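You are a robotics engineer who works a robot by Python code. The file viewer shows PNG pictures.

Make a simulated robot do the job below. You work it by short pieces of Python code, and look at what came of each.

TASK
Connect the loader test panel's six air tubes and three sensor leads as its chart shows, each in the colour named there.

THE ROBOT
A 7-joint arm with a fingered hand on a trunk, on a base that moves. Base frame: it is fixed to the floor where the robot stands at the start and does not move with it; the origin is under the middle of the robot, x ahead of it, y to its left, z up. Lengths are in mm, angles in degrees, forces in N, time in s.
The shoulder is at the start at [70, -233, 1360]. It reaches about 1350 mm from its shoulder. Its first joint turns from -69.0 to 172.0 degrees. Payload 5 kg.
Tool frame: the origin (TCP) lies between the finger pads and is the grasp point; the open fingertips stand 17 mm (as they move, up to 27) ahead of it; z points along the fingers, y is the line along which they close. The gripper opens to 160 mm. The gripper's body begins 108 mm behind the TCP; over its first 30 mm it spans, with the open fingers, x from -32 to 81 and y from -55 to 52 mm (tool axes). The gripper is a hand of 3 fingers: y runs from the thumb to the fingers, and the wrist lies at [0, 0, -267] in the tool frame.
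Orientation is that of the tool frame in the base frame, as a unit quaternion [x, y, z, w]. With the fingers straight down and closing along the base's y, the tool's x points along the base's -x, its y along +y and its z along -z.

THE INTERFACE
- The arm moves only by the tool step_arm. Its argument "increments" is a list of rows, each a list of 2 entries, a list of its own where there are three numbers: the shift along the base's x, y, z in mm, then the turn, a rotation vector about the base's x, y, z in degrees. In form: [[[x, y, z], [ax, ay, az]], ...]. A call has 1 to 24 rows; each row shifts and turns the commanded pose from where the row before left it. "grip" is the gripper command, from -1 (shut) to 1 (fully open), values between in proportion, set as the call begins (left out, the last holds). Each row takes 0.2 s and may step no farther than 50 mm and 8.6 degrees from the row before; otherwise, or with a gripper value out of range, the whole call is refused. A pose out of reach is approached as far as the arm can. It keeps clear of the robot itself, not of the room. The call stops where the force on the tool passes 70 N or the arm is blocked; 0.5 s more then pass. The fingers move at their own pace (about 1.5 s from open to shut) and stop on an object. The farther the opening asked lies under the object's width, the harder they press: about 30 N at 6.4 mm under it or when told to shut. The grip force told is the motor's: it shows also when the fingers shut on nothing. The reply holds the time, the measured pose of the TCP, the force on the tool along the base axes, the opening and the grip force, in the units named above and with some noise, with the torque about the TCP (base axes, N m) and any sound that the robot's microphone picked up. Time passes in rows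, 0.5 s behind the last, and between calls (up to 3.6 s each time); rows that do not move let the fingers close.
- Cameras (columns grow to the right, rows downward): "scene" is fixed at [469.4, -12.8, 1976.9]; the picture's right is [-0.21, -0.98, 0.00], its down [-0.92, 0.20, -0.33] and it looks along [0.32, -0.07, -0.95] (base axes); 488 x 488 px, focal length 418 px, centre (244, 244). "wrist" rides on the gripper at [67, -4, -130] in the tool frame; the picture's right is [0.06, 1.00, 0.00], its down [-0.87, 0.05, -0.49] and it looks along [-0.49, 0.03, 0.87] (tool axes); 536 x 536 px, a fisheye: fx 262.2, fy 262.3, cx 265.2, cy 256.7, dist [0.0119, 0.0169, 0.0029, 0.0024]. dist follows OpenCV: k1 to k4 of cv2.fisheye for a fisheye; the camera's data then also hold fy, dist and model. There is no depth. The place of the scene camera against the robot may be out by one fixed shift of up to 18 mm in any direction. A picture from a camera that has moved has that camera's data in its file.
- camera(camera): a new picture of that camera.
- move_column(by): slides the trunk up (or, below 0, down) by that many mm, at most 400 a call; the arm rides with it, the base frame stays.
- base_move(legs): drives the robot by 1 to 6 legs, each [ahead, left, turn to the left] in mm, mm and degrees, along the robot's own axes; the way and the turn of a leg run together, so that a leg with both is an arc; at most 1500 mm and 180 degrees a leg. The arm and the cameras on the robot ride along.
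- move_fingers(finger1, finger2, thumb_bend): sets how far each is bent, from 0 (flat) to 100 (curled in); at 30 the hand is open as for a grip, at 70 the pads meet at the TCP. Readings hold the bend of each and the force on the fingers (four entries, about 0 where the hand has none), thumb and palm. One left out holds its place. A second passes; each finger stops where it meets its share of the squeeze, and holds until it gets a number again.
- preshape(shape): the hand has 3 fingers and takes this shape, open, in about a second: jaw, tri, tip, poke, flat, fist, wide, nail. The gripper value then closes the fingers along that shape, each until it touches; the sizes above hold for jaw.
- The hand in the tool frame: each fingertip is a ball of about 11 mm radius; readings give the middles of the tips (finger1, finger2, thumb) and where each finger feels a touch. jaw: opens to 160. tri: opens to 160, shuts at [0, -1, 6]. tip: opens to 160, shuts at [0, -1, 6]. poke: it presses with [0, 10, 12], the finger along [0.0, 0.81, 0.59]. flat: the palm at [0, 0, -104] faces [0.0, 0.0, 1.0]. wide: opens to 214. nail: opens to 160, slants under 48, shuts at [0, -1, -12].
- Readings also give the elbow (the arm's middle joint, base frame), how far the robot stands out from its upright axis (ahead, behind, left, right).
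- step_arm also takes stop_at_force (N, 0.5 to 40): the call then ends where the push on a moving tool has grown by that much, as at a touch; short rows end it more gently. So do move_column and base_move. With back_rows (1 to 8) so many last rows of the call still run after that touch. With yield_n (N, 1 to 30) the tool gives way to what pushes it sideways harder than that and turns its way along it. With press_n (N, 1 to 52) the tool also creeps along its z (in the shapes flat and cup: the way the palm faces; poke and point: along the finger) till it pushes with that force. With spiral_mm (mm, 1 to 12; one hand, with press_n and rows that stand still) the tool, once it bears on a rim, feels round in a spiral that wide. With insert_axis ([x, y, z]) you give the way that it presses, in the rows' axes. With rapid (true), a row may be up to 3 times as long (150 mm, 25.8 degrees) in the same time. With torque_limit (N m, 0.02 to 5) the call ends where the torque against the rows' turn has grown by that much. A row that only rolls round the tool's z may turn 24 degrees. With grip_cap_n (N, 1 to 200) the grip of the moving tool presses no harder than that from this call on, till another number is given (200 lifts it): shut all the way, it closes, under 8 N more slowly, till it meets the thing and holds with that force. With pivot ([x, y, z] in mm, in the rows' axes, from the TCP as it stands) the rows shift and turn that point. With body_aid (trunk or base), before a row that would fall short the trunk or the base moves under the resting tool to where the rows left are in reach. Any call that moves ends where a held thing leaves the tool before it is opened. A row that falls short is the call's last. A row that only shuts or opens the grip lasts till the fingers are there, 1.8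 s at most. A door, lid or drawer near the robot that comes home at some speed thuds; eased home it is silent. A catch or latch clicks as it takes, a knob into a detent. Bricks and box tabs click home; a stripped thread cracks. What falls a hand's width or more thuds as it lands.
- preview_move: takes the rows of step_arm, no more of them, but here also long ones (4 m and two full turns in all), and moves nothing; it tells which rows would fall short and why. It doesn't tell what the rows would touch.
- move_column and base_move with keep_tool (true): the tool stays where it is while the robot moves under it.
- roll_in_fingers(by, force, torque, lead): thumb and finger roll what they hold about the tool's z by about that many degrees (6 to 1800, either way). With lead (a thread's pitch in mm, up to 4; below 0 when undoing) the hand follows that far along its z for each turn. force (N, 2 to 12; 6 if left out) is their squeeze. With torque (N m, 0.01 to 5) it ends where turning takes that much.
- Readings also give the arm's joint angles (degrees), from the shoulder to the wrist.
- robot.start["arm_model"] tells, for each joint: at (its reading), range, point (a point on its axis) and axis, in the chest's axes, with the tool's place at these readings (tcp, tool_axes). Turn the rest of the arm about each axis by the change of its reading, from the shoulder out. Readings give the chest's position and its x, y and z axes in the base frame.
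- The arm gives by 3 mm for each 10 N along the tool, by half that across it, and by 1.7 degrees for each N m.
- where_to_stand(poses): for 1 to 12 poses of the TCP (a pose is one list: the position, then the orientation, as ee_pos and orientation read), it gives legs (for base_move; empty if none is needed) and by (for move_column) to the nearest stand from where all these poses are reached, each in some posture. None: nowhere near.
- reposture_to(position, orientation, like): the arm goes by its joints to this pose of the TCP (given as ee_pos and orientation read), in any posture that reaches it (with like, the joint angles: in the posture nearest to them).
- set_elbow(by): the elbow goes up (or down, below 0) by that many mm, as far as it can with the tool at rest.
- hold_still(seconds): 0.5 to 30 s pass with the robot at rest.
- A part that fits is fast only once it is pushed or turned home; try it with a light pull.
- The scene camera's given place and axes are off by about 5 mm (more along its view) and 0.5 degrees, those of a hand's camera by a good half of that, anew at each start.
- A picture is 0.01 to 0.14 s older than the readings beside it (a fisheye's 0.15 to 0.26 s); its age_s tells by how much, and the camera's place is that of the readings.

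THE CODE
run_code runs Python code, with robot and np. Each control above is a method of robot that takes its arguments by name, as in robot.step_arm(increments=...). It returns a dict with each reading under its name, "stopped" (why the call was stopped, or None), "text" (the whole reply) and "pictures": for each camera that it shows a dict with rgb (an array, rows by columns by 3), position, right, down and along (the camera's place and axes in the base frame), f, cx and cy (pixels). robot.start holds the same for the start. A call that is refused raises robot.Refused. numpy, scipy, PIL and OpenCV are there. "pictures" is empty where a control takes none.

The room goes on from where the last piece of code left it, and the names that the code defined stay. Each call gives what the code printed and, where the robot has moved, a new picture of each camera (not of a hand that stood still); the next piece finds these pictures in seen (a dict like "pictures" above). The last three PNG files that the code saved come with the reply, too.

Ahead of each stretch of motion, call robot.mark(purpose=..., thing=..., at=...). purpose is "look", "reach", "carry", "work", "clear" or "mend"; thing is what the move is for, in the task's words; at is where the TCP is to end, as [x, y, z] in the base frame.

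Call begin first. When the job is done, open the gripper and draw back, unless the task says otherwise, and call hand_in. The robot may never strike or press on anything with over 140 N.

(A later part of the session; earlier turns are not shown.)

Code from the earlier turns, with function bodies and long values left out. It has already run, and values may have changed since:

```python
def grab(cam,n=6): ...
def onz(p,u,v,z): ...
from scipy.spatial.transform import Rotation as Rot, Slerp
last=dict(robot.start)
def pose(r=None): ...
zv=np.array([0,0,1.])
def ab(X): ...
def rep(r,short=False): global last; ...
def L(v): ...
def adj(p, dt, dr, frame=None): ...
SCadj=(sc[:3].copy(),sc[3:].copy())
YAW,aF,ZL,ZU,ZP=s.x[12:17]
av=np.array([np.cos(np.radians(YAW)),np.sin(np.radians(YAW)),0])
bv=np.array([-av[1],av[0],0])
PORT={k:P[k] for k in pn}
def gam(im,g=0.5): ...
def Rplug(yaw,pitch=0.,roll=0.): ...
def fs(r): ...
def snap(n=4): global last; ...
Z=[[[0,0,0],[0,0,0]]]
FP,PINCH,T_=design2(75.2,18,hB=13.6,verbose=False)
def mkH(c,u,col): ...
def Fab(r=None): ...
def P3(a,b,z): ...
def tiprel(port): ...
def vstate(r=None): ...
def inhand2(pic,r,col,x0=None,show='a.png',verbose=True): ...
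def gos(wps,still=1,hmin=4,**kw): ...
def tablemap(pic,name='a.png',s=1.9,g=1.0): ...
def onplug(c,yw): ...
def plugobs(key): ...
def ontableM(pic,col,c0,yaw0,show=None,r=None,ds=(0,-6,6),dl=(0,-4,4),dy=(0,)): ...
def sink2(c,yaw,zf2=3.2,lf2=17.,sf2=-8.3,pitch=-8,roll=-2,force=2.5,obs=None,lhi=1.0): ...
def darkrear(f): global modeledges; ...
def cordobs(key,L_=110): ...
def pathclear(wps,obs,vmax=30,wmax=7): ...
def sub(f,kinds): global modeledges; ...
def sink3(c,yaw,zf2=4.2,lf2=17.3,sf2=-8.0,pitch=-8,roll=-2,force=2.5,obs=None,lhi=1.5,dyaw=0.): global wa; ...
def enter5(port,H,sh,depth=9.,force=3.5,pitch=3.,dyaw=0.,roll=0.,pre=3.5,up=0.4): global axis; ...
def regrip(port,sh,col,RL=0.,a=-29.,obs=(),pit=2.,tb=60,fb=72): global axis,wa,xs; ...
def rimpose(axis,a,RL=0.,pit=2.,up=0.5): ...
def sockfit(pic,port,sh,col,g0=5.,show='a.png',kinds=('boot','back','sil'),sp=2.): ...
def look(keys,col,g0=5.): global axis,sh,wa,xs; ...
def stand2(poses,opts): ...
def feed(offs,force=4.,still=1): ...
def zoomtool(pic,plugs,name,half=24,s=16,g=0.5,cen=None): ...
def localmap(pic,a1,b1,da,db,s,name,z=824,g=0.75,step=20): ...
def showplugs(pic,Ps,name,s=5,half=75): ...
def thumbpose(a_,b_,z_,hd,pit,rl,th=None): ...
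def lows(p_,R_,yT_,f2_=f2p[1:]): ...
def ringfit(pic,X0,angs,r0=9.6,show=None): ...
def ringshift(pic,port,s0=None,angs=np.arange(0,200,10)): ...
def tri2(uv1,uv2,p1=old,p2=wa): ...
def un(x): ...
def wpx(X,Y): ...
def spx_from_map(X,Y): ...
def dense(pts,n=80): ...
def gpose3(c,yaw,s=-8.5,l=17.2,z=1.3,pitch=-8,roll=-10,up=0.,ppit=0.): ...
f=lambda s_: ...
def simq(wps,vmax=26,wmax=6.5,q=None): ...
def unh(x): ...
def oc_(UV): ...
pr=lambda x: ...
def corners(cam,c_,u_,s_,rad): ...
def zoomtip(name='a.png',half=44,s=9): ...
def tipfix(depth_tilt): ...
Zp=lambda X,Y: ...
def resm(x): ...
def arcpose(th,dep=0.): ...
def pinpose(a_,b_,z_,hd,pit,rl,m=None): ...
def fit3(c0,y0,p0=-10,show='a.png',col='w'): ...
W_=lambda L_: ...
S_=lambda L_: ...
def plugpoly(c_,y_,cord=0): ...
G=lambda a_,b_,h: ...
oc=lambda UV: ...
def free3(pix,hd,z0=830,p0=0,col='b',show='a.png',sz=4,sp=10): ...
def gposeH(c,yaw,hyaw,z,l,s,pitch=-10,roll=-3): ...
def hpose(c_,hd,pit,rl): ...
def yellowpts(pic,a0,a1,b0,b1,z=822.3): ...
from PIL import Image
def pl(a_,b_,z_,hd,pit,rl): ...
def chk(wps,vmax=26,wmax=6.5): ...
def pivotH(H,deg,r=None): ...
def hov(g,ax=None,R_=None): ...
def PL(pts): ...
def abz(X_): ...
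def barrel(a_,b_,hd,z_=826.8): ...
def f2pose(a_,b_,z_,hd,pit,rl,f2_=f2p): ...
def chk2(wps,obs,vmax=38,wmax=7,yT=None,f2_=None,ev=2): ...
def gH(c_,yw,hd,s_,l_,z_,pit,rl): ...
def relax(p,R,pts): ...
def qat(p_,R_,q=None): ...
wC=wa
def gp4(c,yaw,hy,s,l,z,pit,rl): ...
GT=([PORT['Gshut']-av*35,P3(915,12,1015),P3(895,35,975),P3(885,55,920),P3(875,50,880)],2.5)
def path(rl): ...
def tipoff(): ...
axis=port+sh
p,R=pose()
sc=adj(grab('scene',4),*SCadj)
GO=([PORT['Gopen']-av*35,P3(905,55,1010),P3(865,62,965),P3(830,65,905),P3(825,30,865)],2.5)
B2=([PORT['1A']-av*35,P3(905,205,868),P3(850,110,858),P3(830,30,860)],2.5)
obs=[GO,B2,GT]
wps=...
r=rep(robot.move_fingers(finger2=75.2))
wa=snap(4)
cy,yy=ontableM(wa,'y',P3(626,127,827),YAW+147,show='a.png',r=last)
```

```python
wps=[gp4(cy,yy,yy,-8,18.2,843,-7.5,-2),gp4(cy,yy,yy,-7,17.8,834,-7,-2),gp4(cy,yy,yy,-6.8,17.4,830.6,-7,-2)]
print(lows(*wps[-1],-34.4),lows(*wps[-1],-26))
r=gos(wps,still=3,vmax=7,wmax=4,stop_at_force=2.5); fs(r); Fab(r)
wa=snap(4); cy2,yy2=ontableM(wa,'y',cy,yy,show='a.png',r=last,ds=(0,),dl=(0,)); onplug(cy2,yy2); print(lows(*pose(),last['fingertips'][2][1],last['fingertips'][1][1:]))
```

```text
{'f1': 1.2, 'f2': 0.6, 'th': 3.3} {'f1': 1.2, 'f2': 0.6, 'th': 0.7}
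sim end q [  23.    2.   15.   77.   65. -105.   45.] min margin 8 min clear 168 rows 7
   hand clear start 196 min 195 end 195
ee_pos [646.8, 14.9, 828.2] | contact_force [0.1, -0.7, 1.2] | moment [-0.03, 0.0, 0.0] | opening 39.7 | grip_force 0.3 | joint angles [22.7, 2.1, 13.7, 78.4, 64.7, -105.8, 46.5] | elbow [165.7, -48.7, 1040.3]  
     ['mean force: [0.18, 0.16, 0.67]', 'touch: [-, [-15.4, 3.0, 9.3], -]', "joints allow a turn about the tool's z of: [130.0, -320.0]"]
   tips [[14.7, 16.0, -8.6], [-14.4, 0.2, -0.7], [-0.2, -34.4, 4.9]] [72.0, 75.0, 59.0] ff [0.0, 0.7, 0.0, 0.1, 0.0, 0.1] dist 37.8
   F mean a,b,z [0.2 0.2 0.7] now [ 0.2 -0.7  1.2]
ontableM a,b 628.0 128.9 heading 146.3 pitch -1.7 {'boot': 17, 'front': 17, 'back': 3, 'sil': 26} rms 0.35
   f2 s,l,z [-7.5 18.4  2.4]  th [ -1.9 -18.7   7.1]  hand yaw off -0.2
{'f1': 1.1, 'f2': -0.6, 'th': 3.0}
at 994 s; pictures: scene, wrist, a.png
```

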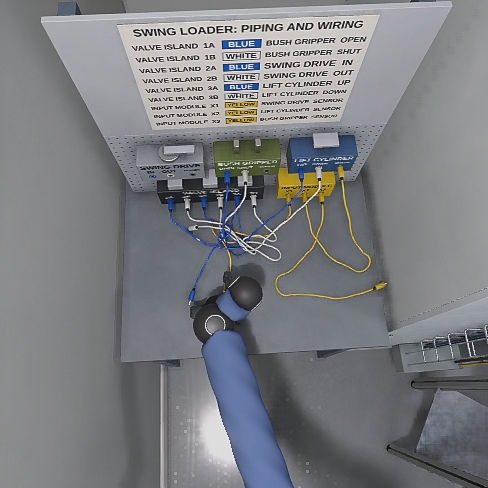

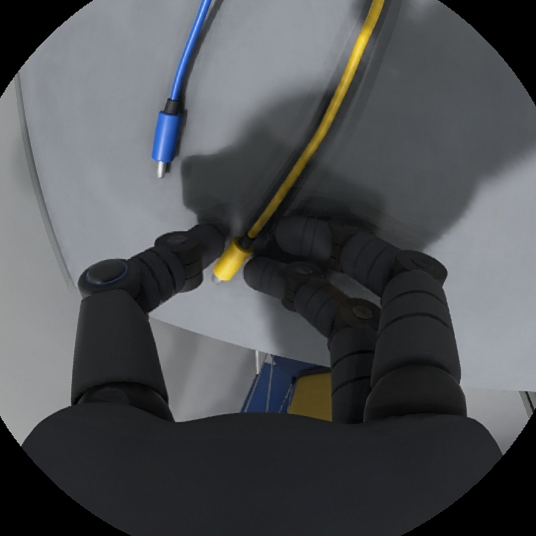

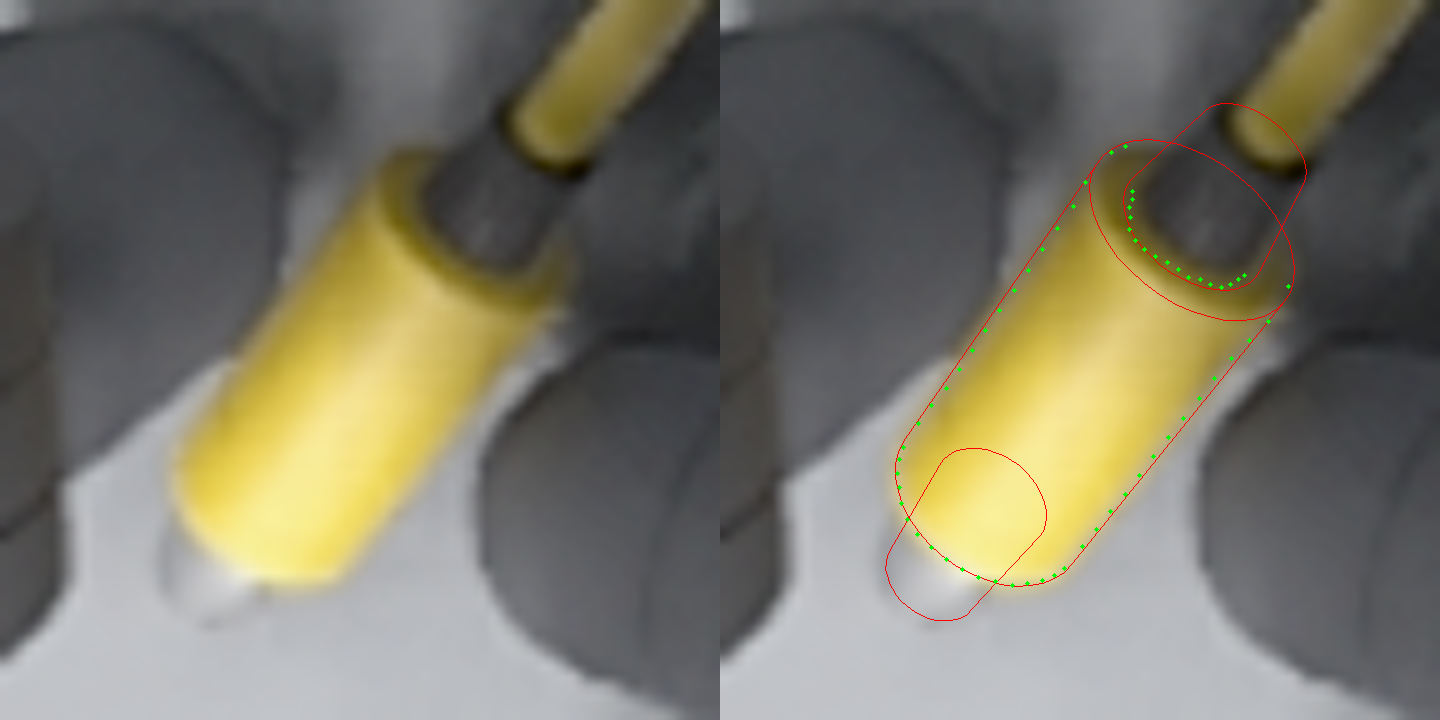

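```python
r=rep(robot.move_fingers(thumb_bend=63,finger2=76)); fs(r); Fab(r); vstate()
r=rep(robot.move_fingers(thumb_bend=65.5,finger2=79)); fs(r); Fab(r); vstate()
robot.mark(purpose='carry',thing='free end of the yellow lead from X1',at=L(PORT['SS']-av*30))
r=rep(robot.step_arm(increments=[[L(zv*3),[0,0,0]],[L(zv*4),[0,0,0]]]+Z*3)); fs(r); Fab(r); vstate()
wa=snap(4); c_,u_,xh=inhand2(wa,last,'y')
Image.fromarray(gam(wa['rgb'],0.8)).resize((1072,1072),Image.LANCZOS).save('b.png')
```

```text
ee_pos [647.7, 14.6, 828.1] | contact_force [0.5, 0.4, 1.5] | moment [0.07, -0.01, 0.0] | opening 30.6 | grip_force 8.6 | joint angles [22.7, 2.0, 13.9, 78.4, 64.7, -105.8, 46.4] | elbow [165.7, -48.7, 1040.3]  
     ['mean force: [-0.12, 0.26, 1.55]', 'touch: [-, [-10.2, -4.2, 6.8], [-3.3, -18.2, 6.4]]']
   tips [[14.7, 16.0, -8.6], [-15.3, 0.9, -2.4], [0.6, -24.2, 4.2]] [72.0, 75.0, 63.0] ff [0.0, 8.4, 0.1, 0.0, 9.9, 0.0] dist 30.4
   F mean a,b,z [-0.2  0.2  1.6] now [0.4 0.5 1.5]
   dist 30.4  f2 touch offset [ 5.1 -5.1  9.2] 11.7  thumb offset [-3.9  6.   2.2]
ee_pos [647.5, 15.5, 832.2] | contact_force [1.2, 2.2, 7.3] | moment [0.26, -0.1, 0.02] | opening 30.4 | grip_force 15.6 | joint angles [22.7, 2.0, 14.1, 78.7, 64.7, -106.0, 46.3] | elbow [165.4, -49.5, 1039.4]  
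     ['mean force: [0.29, 0.25, 5.56]', 'touch: [-, [-9.0, -2.1, 9.4], [0.5, -18.7, 12.2]]']
   tips [[14.7, 16.0, -8.6], [-15.3, 3.0, -1.7], [-0.1, -22.9, 7.1]] [72.0, 74.0, 67.0] ff [0.0, 12.1, 0.0, 0.0, 18.9, 0.0] dist 31.3
   F mean a,b,z [0.3 0.3 5.6] now [0.9 2.4 7.3]
   dist 31.3  f2 touch offset [ 6.3 -5.1 11.1] 13.7  thumb offset [0.6 4.2 5.1]
ee_pos [647.2, 13.7, 837.2] | contact_force [-0.5, -0.4, -0.2] | moment [-0.04, -0.02, 0.0] | opening 28.4 | grip_force 12.7 | joint angles [22.4, 2.8, 12.7, 79.2, 64.7, -106.9, 47.5] | elbow [166.6, -55.1, 1038.0]  
     ['mean force: [-0.41, -0.03, -0.15]', 'touch: [-, [-9.1, -1.3, 9.7], [-5.3, -12.9, 7.4]]', "joints allow a turn about the tool's z of: [130.0, -320.0]"]
   tips [[14.7, 16.0, -8.6], [-15.1, 3.4, -1.2], [0.1, -20.9, 7.0]] [72.0, 74.0, 67.0] ff [0.0, 13.0, 0.0, 0.0, 12.7, 0.0] dist 29.8
   F mean a,b,z [-0.4 -0.1 -0.2] now [-0.4 -0.5 -0.2]
   dist 29.8  f2 touch offset [ 6.  -4.7 10.9] 13.3  thumb offset [-5.4  8.   0.4]
inhand c [-12.89 -10.02   9.49] phi,tilt [30.7  12.49] sd [0.78 0.1  1.2  0.42 0.82] dT 16.0 d2 15.8 dM 0.6 s_T -19.8 s_2 -20.9 tip [-33.71 -22.38  14.85] {'boot': 17, 'front': 16, 'back': 4, 'sil': 6} rms 0.31
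at 997 s; pictures: scene, wrist, a.png, b.png
```

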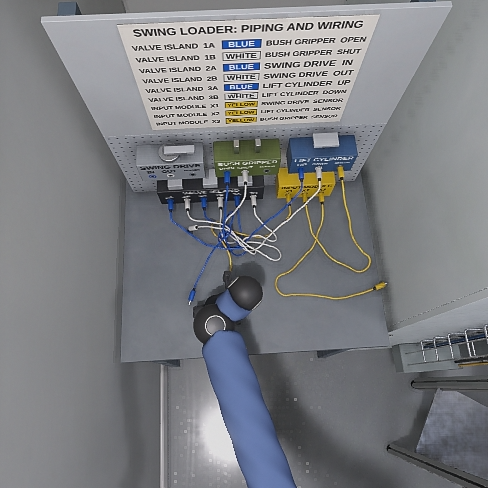

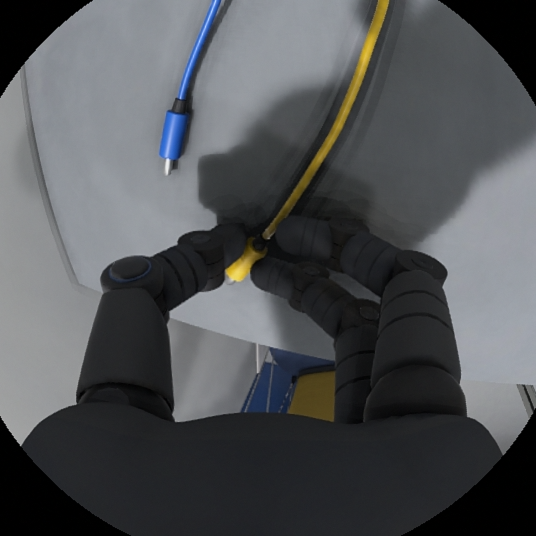

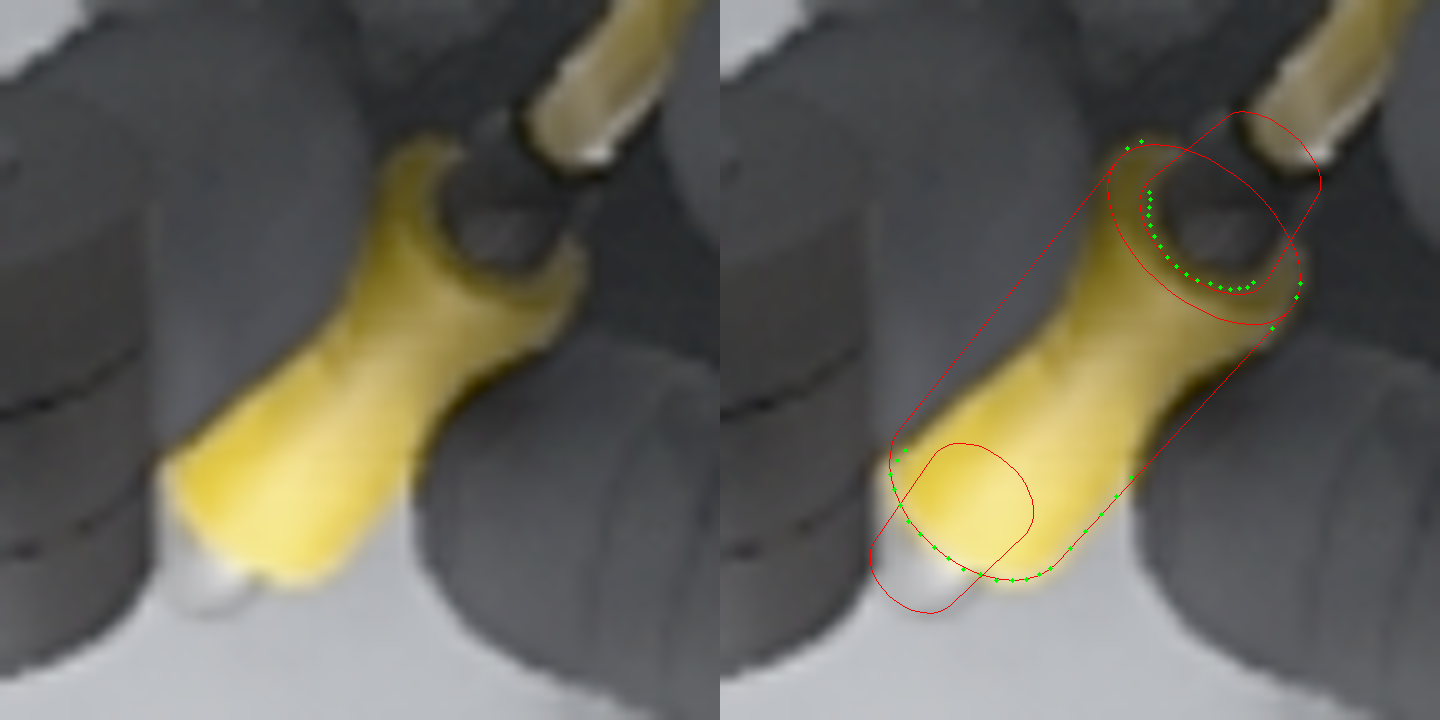

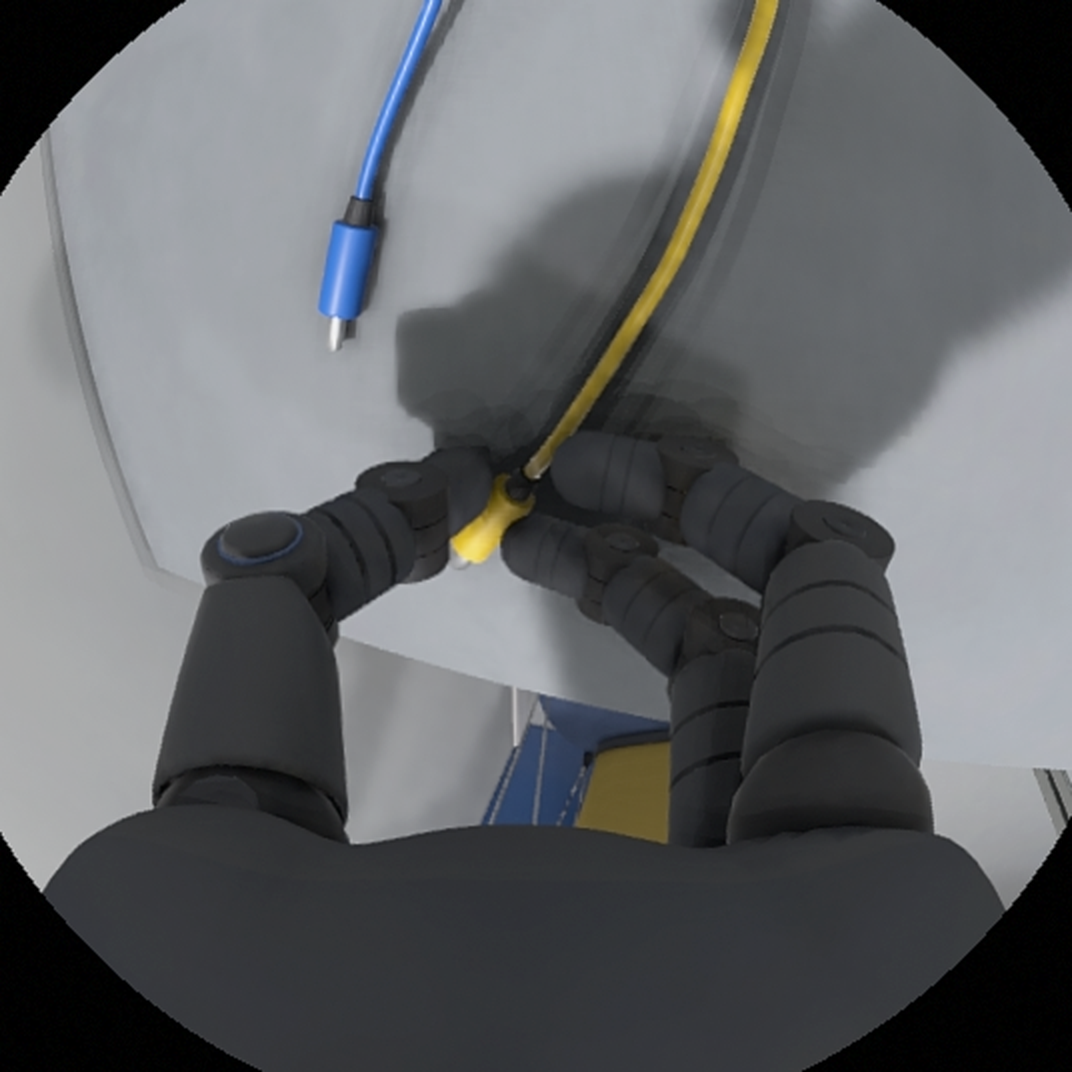

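```python
H=mkH(c_,u_,'y'); col='y'
p,R=pose(); Fw=R@H['F']; e=Rot.from_matrix(Fw).as_euler('ZYX',degrees=True); print('now',abz(p+R@H['c']),'hd',e[0]-YAW,'pit',-e[1],'roll',e[2])
for tgt in [(688,-115,250),(715,-75,205),(757,148,135),(745,-85,180)]:
    a_,b_,hd=tgt
    wps=[pl(640,70,850,146+(hd-146)*0.35,-10,0),pl((640+a_)/2,(70+b_)/2,852,146+(hd-146)*0.7,-12,4),pl(a_,b_,832,hd,-12,0)]
    qs,rows=simq(wps); print(tgt,qs[:,5].min().round(),qs[-1].round(),len(rows))
sc=adj(grab('scene',4),*SCadj); tablemap(sc,'a.png')
print([np.round(ab(onz(wa,u/2,v/2,z_)),0) for z_ in (822.5,830) for u,v in [(364,195),(385,120),(410,55),(432,2)]])
print([np.round(ab(onz(wC,u,v,z_)),0) for z_ in (822.5,830) for u,v in [(275,97),(305,68),(350,45),(400,27),(455,18)]])
```

```text
now [625.7 122.6 829.8] hd 144.78505297977057 pit -0.7784604237626859 roll -2.2077162306168208
(688, -115, 250) -110.0 [  24.   13.   24.   71.   15. -110.  -25.] 19
(715, -75, 205) -108.0 [  28.   12.   25.   68.   33. -105.    2.] 12
(757, 148, 135) -107.0 [ 36.  -1.  21.  62.  59. -83.  55.] 10
(745, -85, 180) -107.0 [  30.   11.   28.   65.   42. -100.   16.] 12
[array([724., 164.]), array([745., 156.]), array([763., 148.]), array([778., 141.]), array([723., 159.]), array([743., 151.]), array([761., 144.]), array([775., 137.])]
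[array([736., 157.]), array([762., 153.]), array([792., 141.]), array([823., 126.]), array([854., 105.]), array([736., 156.]), array([762., 152.]), array([790., 140.]), array([819., 126.]), array([850., 106.])]
at 997 s; pictures: a.png
```

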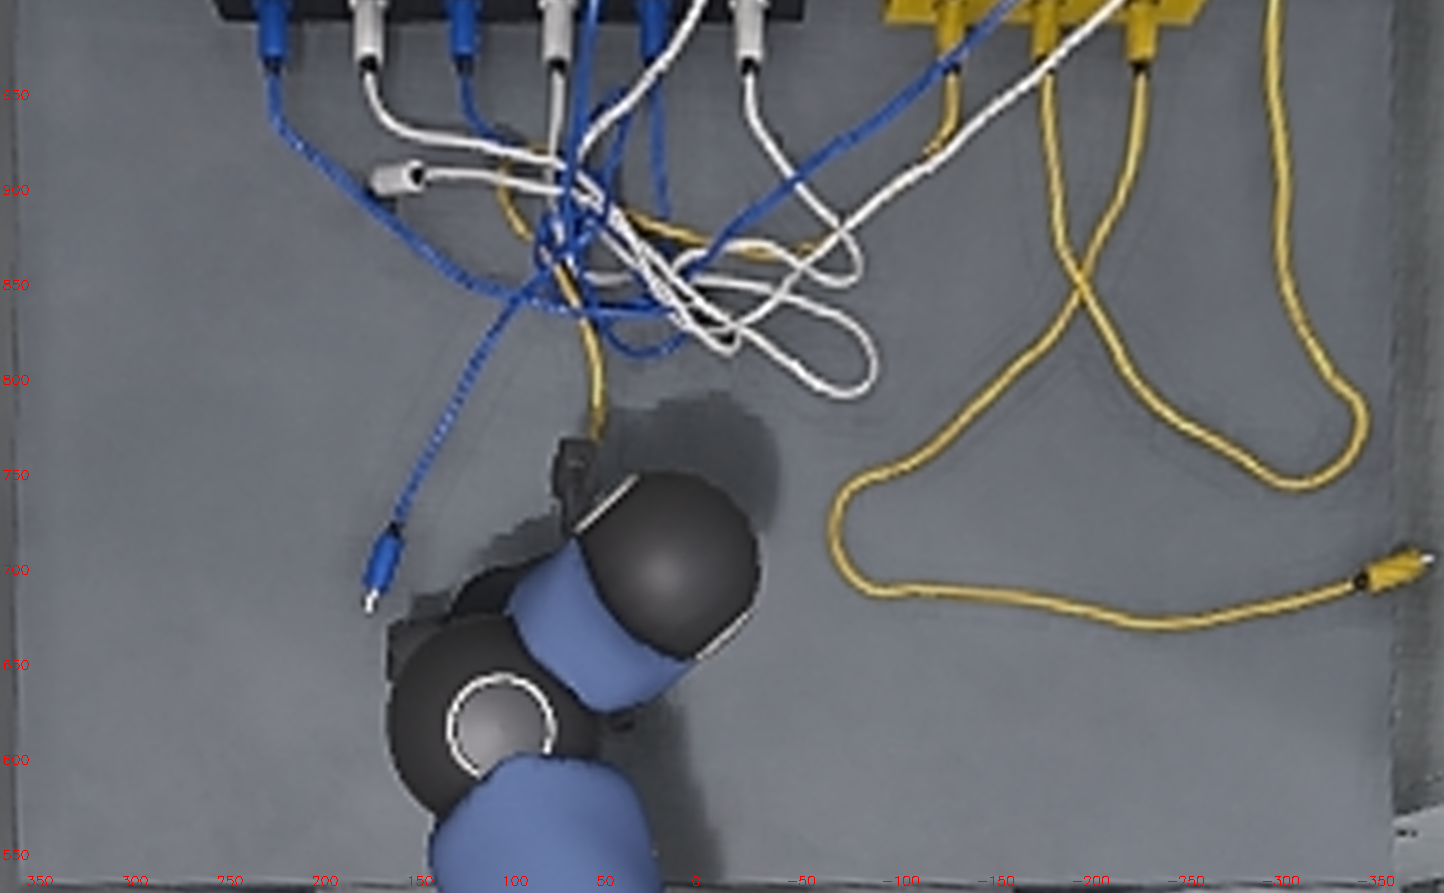

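```python
y3c=np.array([onz(sc,u,v,822.4) for u,v in [(280,291),(285,294.5),(295,295),(310,296)]]); print(np.round(ab(y3c),1))
def plp(a_,b_,z_,hd,pit,rl,s=-7.5):
    R_=Rplug(YAW+hd,pit,rl)@H['F'].T; return P3(a_,b_,z_)-R_@(H['c']+H['u']*s),R_
wps=[plp(628,85,845,165,-4,0),plp(630,20,848,195,-6,3),plp(655,-55,848,226,-7,4),plp(687,-110,843,247,-7,0)]
chk2(wps,[],vmax=26,wmax=6.5,ev=4)
r=gos(wps,still=3,vmax=26,wmax=6.5); fs(r); Fab(r); vstate()
wa=snap(4); c_,u_,xh=inhand2(wa,last,'y',xh)
Image.fromarray(gam(wa['rgb'],0.8)).resize((1072,1072),Image.LANCZOS).save('b.png')
localmap(wa,790,-20,200,200,5,'c.png',z=822.4,step=10)
```

```text
[[ 701.4  690.6  687.5  682.1]
 [ -80.1  -93.2 -121.2 -163. ]]
0 [638. 110. 835.] q [  23.    3.   14.   78.   64. -106.   47.] hc 202.0 []
4 [637.  77. 851.] q [  22.    8.    9.   80.   55. -112.   38.] hc 232.4 []
8 [639.  28. 854.] q [  20.   11.    9.   80.   43. -114.   23.] hc 241.5 []
12 [654. -27. 855.] q [  20.   13.   13.   79.   32. -114.    4.] hc 221.6 []
16 [683. -86. 852.] q [  23.   15.   18.   74.   21. -113.  -15.] hc 182.0 []
18 [ 694. -102.  850.] q [  24.   16.   19.   71.   17. -112.  -20.] hc 166.6 []
sim end q [  24.   16.   19.   71.   17. -112.  -20.] min margin 1 min clear 162 rows 18
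   hand clear start 202 min 167 end 167
ee_pos [671.2, -203.5, 850.3] | contact_force [-0.2, 0.0, 0.0] | moment [0.02, 0.03, -0.02] | opening 28.4 | grip_force 12.8 | joint angles [23.3, 15.2, 19.2, 72.6, 15.4, -113.2, -18.3] | elbow [212.5, -171.4, 1063.1]  
     ['mean force: [0.06, 0.14, -0.2]', 'touch: [-, [-9.3, -1.2, 8.7], [-5.1, -12.7, 7.7]]', "joints allow a turn about the tool's z of: [210.0, -190.0]"]
   tips [[14.7, 16.0, -8.6], [-15.1, 3.4, -1.2], [0.1, -20.9, 7.0]] [71.0, 74.0, 67.0] ff [0.0, 13.2, 0.0, 0.0, 12.9, 0.0] dist 29.8
   F mean a,b,z [ 0.   0.1 -0.2] now [-0.2 -0.   0. ]
   dist 29.8  f2 touch offset [ 5.8 -4.6  9.9] 12.4  thumb offset [-5.2  8.2  0.7]
inhand c [-12.39  -9.92   8.9 ] phi,tilt [31.67 12.68] sd [0.75 0.13 1.21 0.43 0.84] dT 15.9 d2 15.5 dM 0.7 s_T -19.0 s_2 -20.6 tip [-32.98 -22.62  14.35] {'boot': 15, 'front': 15, 'back': 3, 'sil': 6} rms 0.33
at 1002 s; pictures: scene, wrist, a.png, b.png, c.png
```

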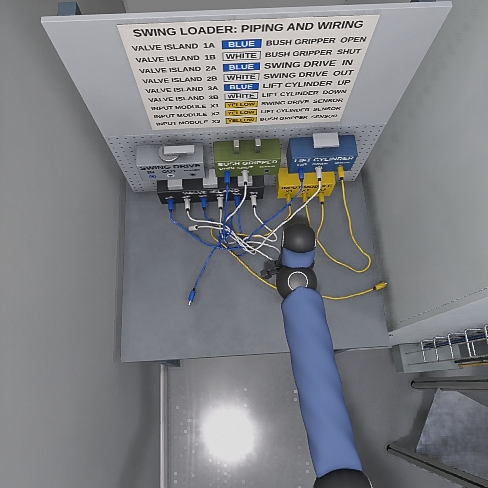

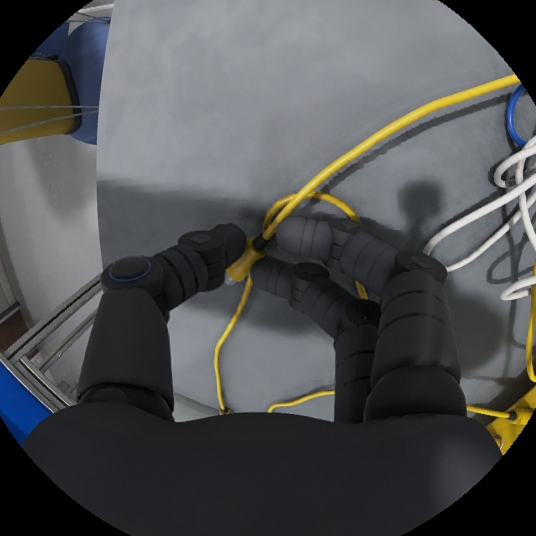

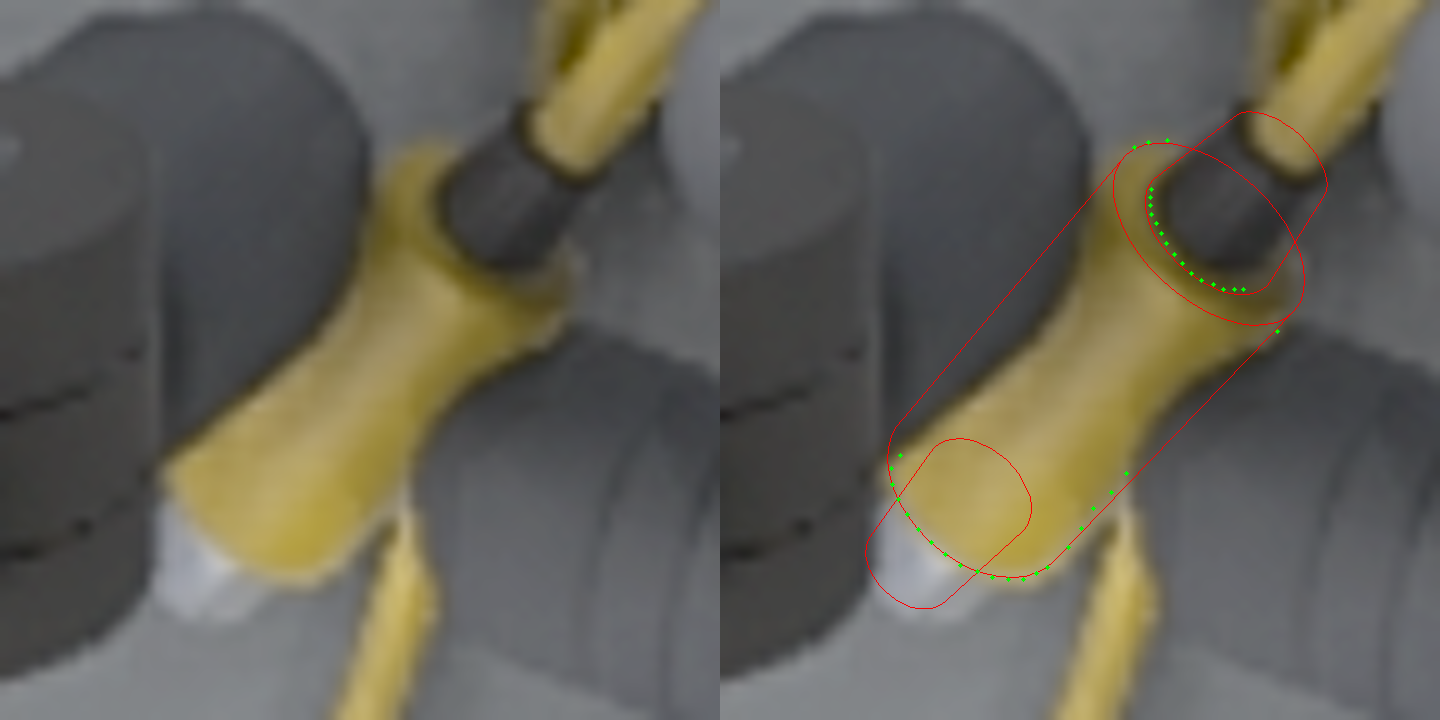

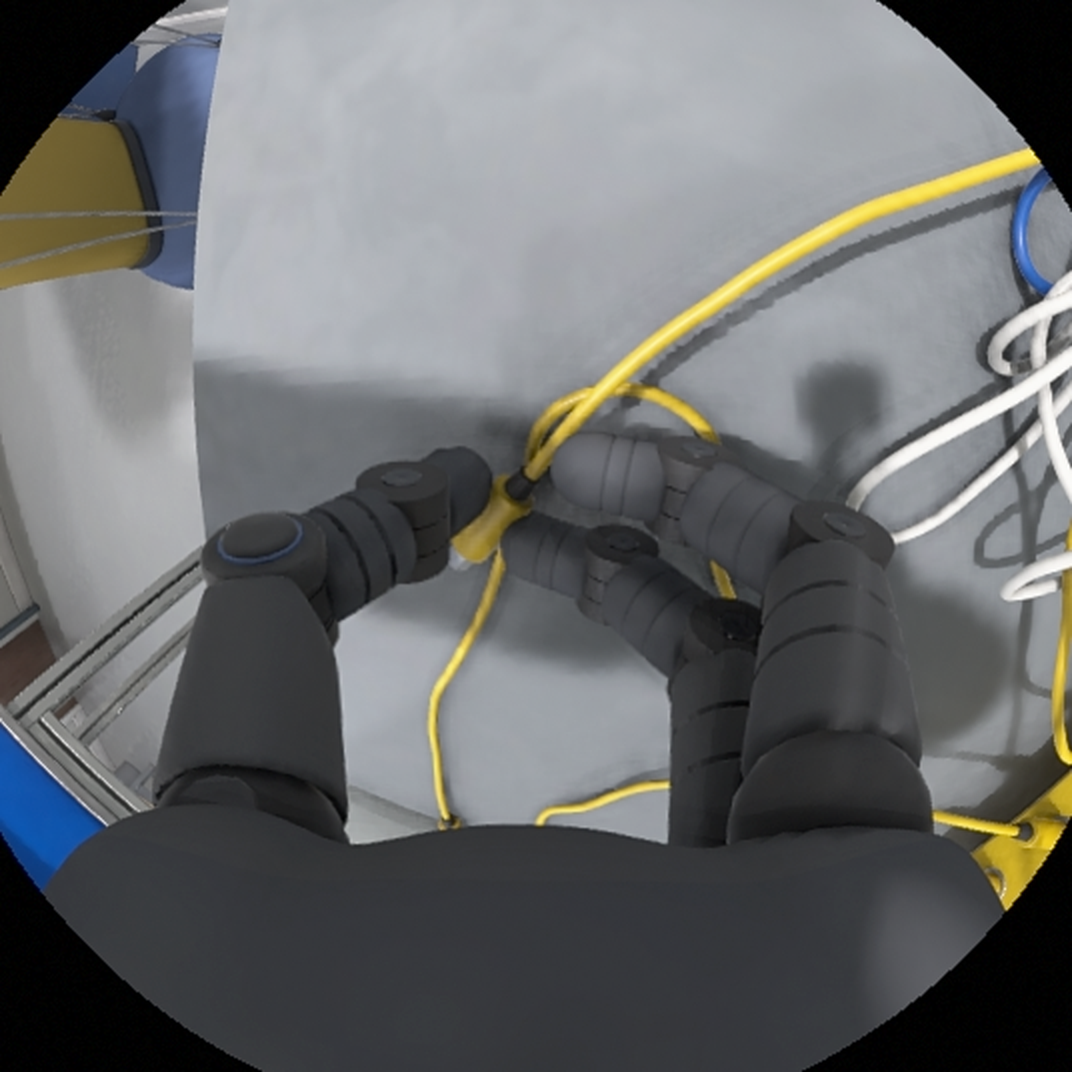

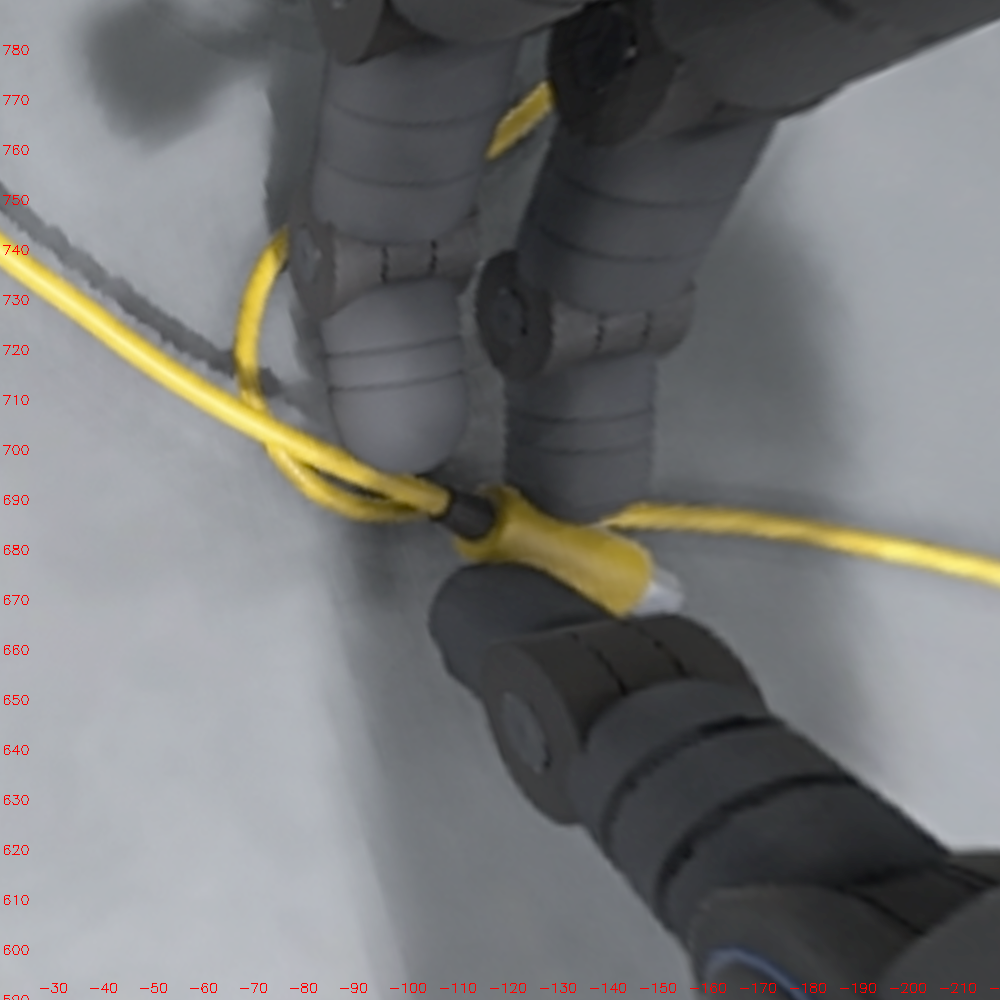

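```python
H=mkH(c_,u_,'y')
robot.mark(purpose='mend',thing='free end of the yellow lead from X1: seat the pinch deeper',at=L(P3(687,-110,832)))
pg,Rg=plp(689.5,-111,833.5,252,-6,-1)
print(lows(pg,Rg,-21,(3.4,-1.2)))
r=gos([(pg,Rg)],still=1,vmax=7,wmax=4,stop_at_force=2.5)
r=rep(robot.move_fingers(thumb_bend=63,finger2=76)); fs(r); Fab(r); vstate()
wa=snap(4); c_,u_,xh=inhand2(wa,last,'y',xh); H=mkH(c_,u_,'y'); p,R=pose(); print('pinch',abz(p+R@(c_-u_*7.5)),'pitch',np.degrees(np.arcsin((R@u_)[2])))
localmap(wa,740,-60,110,110,9,'c.png',z=822.4,step=10)
```

```text
{'f1': 15.4, 'f2': 9.0, 'th': 8.3}
sim end q [  24.   16.   19.   70.   13. -112.  -22.] min margin 2 min clear 156 rows 4
   hand clear start 166 min 161 end 161
ee_pos [673.0, -204.3, 838.4] | contact_force [-0.2, 0.0, -0.1] | moment [-0.02, 0.04, -0.02] | opening 28.4 | grip_force 12.8 | joint angles [23.7, 15.3, 18.8, 70.7, 12.8, -112.2, -21.2] | elbow [217.0, -171.5, 1065.7]  
     ['touch: [-, [-9.2, -1.3, 9.1], [-4.8, -13.3, 6.8]]', "joints allow a turn about the tool's z of: [220.0, -190.0]"]
ee_pos [673.1, -204.2, 838.5] | contact_force [-0.4, 0.4, 0.0] | moment [0.0, -0.01, 0.02] | opening 41.3 | grip_force 1.8 | joint angles [23.7, 15.3, 18.8, 70.8, 12.8, -112.1, -21.2] | elbow [217.0, -171.5, 1065.7]  
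     ['mean force: [0.2, 0.28, 0.07]', 'touch: [-, [-9.0, -12.1, 6.3], [-5.6, -27.6, 6.6]]']
   tips [[14.7, 16.0, -8.6], [-14.6, -6.9, -3.8], [0.3, -35.4, 6.8]] [72.0, 78.0, 60.0] ff [0.0, 1.9, 0.0, 0.0, 1.8, 0.0] dist 33.9
   F mean a,b,z [0.2 0.3 0.1] now [-0.5  0.3  0. ]
   dist 33.9  f2 touch offset [ 5.6 -5.2 10.1] 12.7  thumb offset [-5.9  7.8 -0.2]
inhand c [-11.75 -22.85   8.83] phi,tilt [35.15 15.83] sd [0.72 0.19 1.14 0.39 0.76] dT 17.2 d2 17.9 dM 0.8 s_T -16.9 s_2 -23.8 tip [-31.26 -36.59  15.6 ] {'boot': 16, 'front': 17, 'back': 3, 'sil': 16} rms 0.30
pinch [ 679.4 -114.1  836.4] pitch -8.829249957687042
at 1004 s; pictures: scene, wrist, a.png, c.png
```

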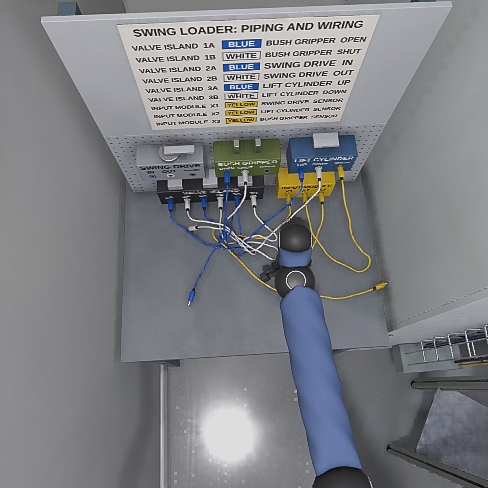

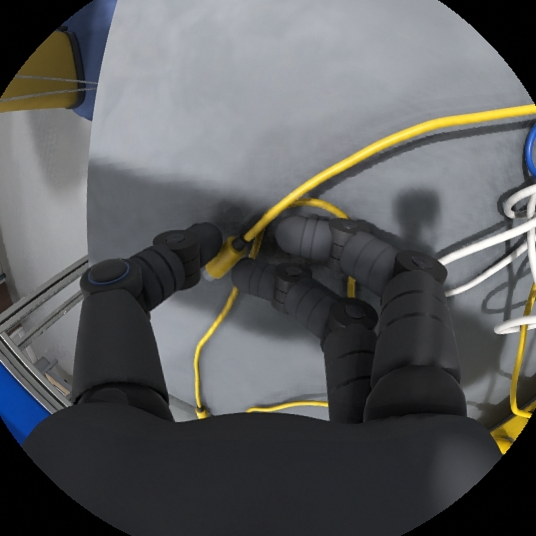

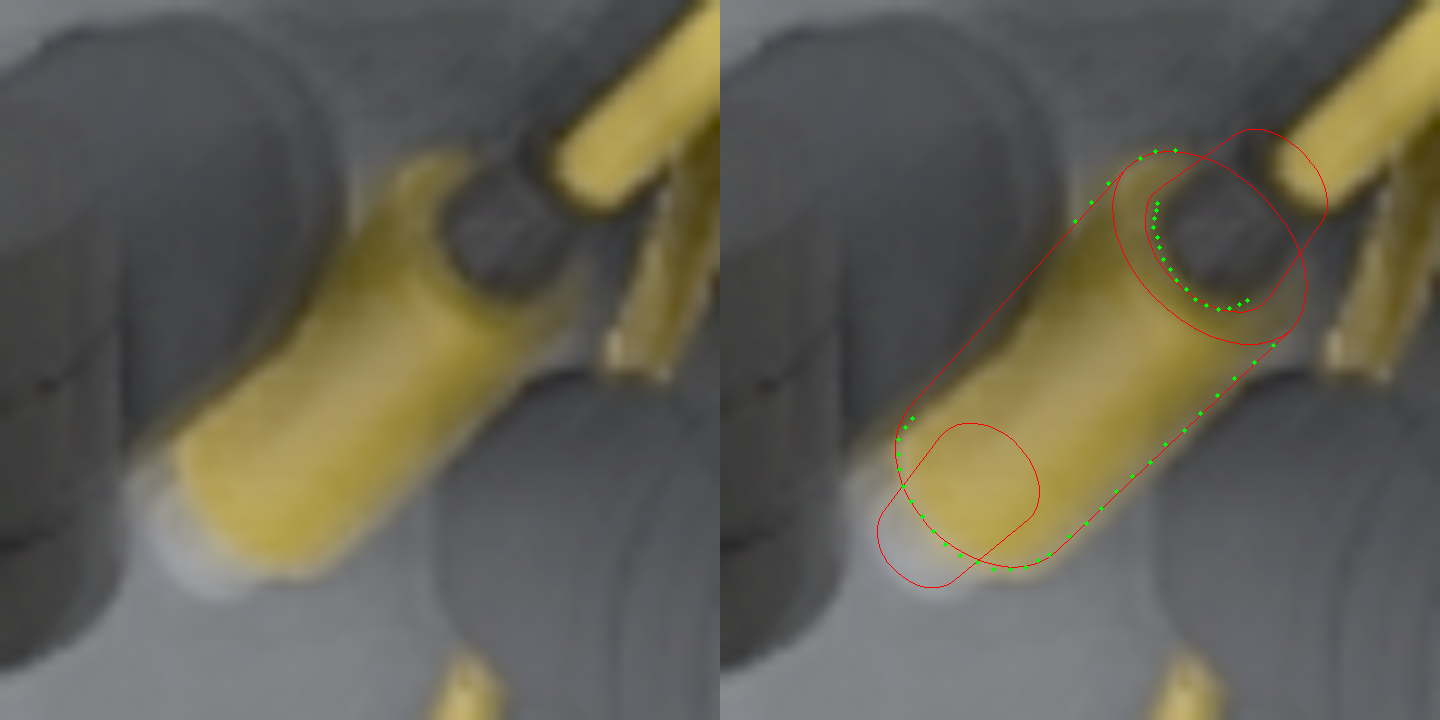

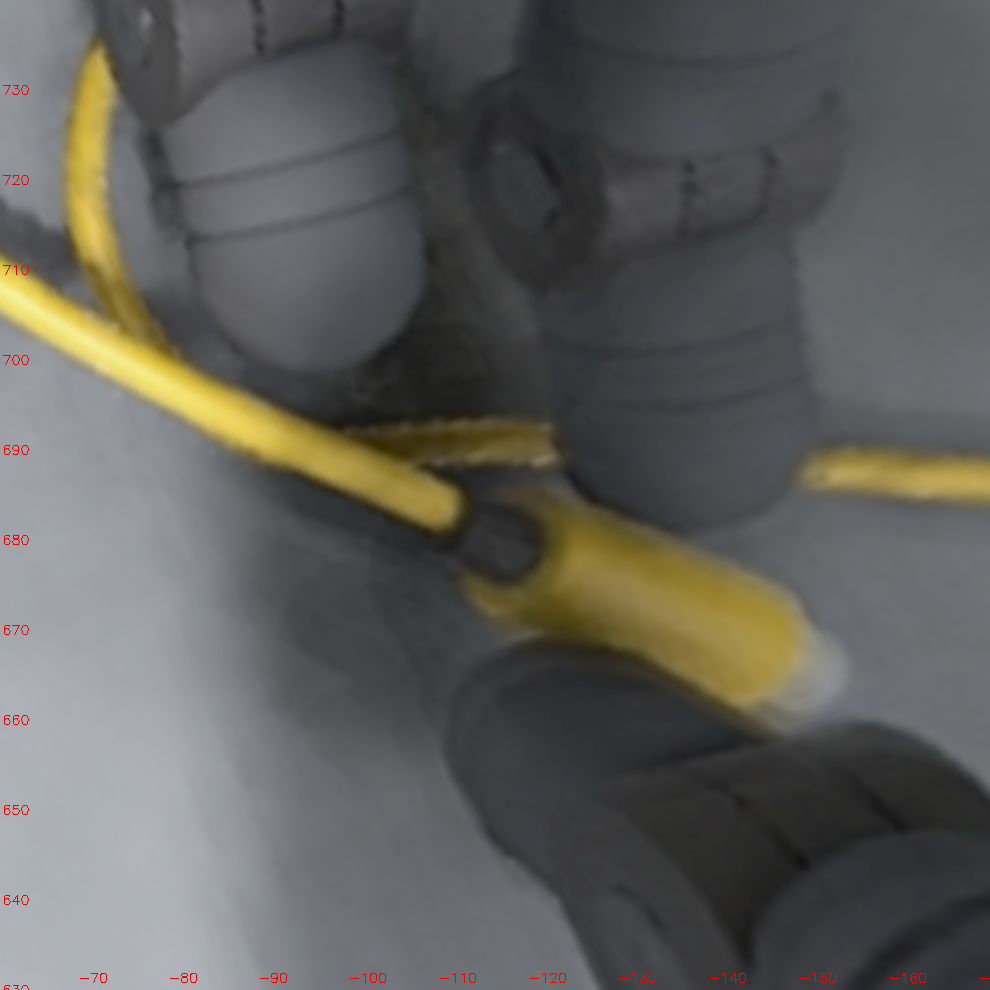

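```python
wa=snap(4); c_,u_,xh=inhand2(wa,last,'y',xh); H=mkH(c_,u_,'y'); p,R=pose(); uw=R@u_; print('pinch',abz(p+R@(c_-u_*7.5)),'pitch',np.degrees(np.arcsin(uw[2])),'hd',(np.degrees(np.arctan2(uw[1],uw[0]))-YAW)%360)
localmap(wa,740,-60,110,110,9,'c.png',z=822.4,step=10)
f2n,thn=np.array(last['fingertips'][1]),np.array(last['fingertips'][2]); mid=(f2n*17.8+thn*16.8)/34.6
for rl in (-4,-7,-10):
    R_=Rplug(YAW+258,-11,rl)@FP.T; p_=P3(690,-112,0)-R_@mid; p_[2]=830.6-(R_@f2n)[2]
    print(rl,[abz(p_+R_@t) for t in (f2n,thn,c_-u_*7.5,c_+u_*13.8)],lows(p_,R_,-35.4,(-6.9,-3.8)),qat(p_,R_)[0].round(),'hd',(np.degrees(np.arctan2(*(R_@u_)[1::-1]))-YAW)%360)
```

```text
inhand c [-12.02 -22.73   9.08] phi,tilt [35.16 15.57] sd [0.7  0.19 1.1  0.34 0.7 ] dT 17.5 d2 17.9 dM 1.1 s_T -17.1 s_2 -24.0 tip [-31.55 -36.49  15.74] {'boot': 17, 'front': 17, 'back': 3, 'sil': 16} rms 0.25
pinch [ 679.5 -114.3  836. ] pitch -8.570982520614129 hd 247.58355752466474
-4 [array([ 706.3, -114.1,  830.6]), array([ 672.7, -109.7,  829.6]), array([ 689.8, -110.5,  824.1]), array([ 682.9, -130.5,  821.7])] {'f1': -0.4, 'f2': 0.6, 'th': 0.3} [  27.   16.   17.   62.   11. -111.  -23.] hd 250.8214936761949
-7 [array([ 706.3, -114. ,  830.6]), array([ 672.7, -109.9,  831.4]), array([ 689.5, -110.5,  824.9]), array([ 682.7, -130.5,  822.7])] {'f1': -1.9, 'f2': 0.6, 'th': 2.0} [  29.   17.   18.   59.   10. -113.  -24.] hd 251.07530775458315
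-10 [array([ 706.3, -113.8,  830.6]), array([ 672.7, -110.1,  833.1]), array([ 689.2, -110.4,  825.8]), array([ 682.4, -130.5,  823.7])] {'f1': -3.4, 'f2': 0.6, 'th': 3.7} [  31.   17.   18.   56.    9. -114.  -24.] hd 251.34726437991128
at 1004 s; pictures: a.png, c.png
```

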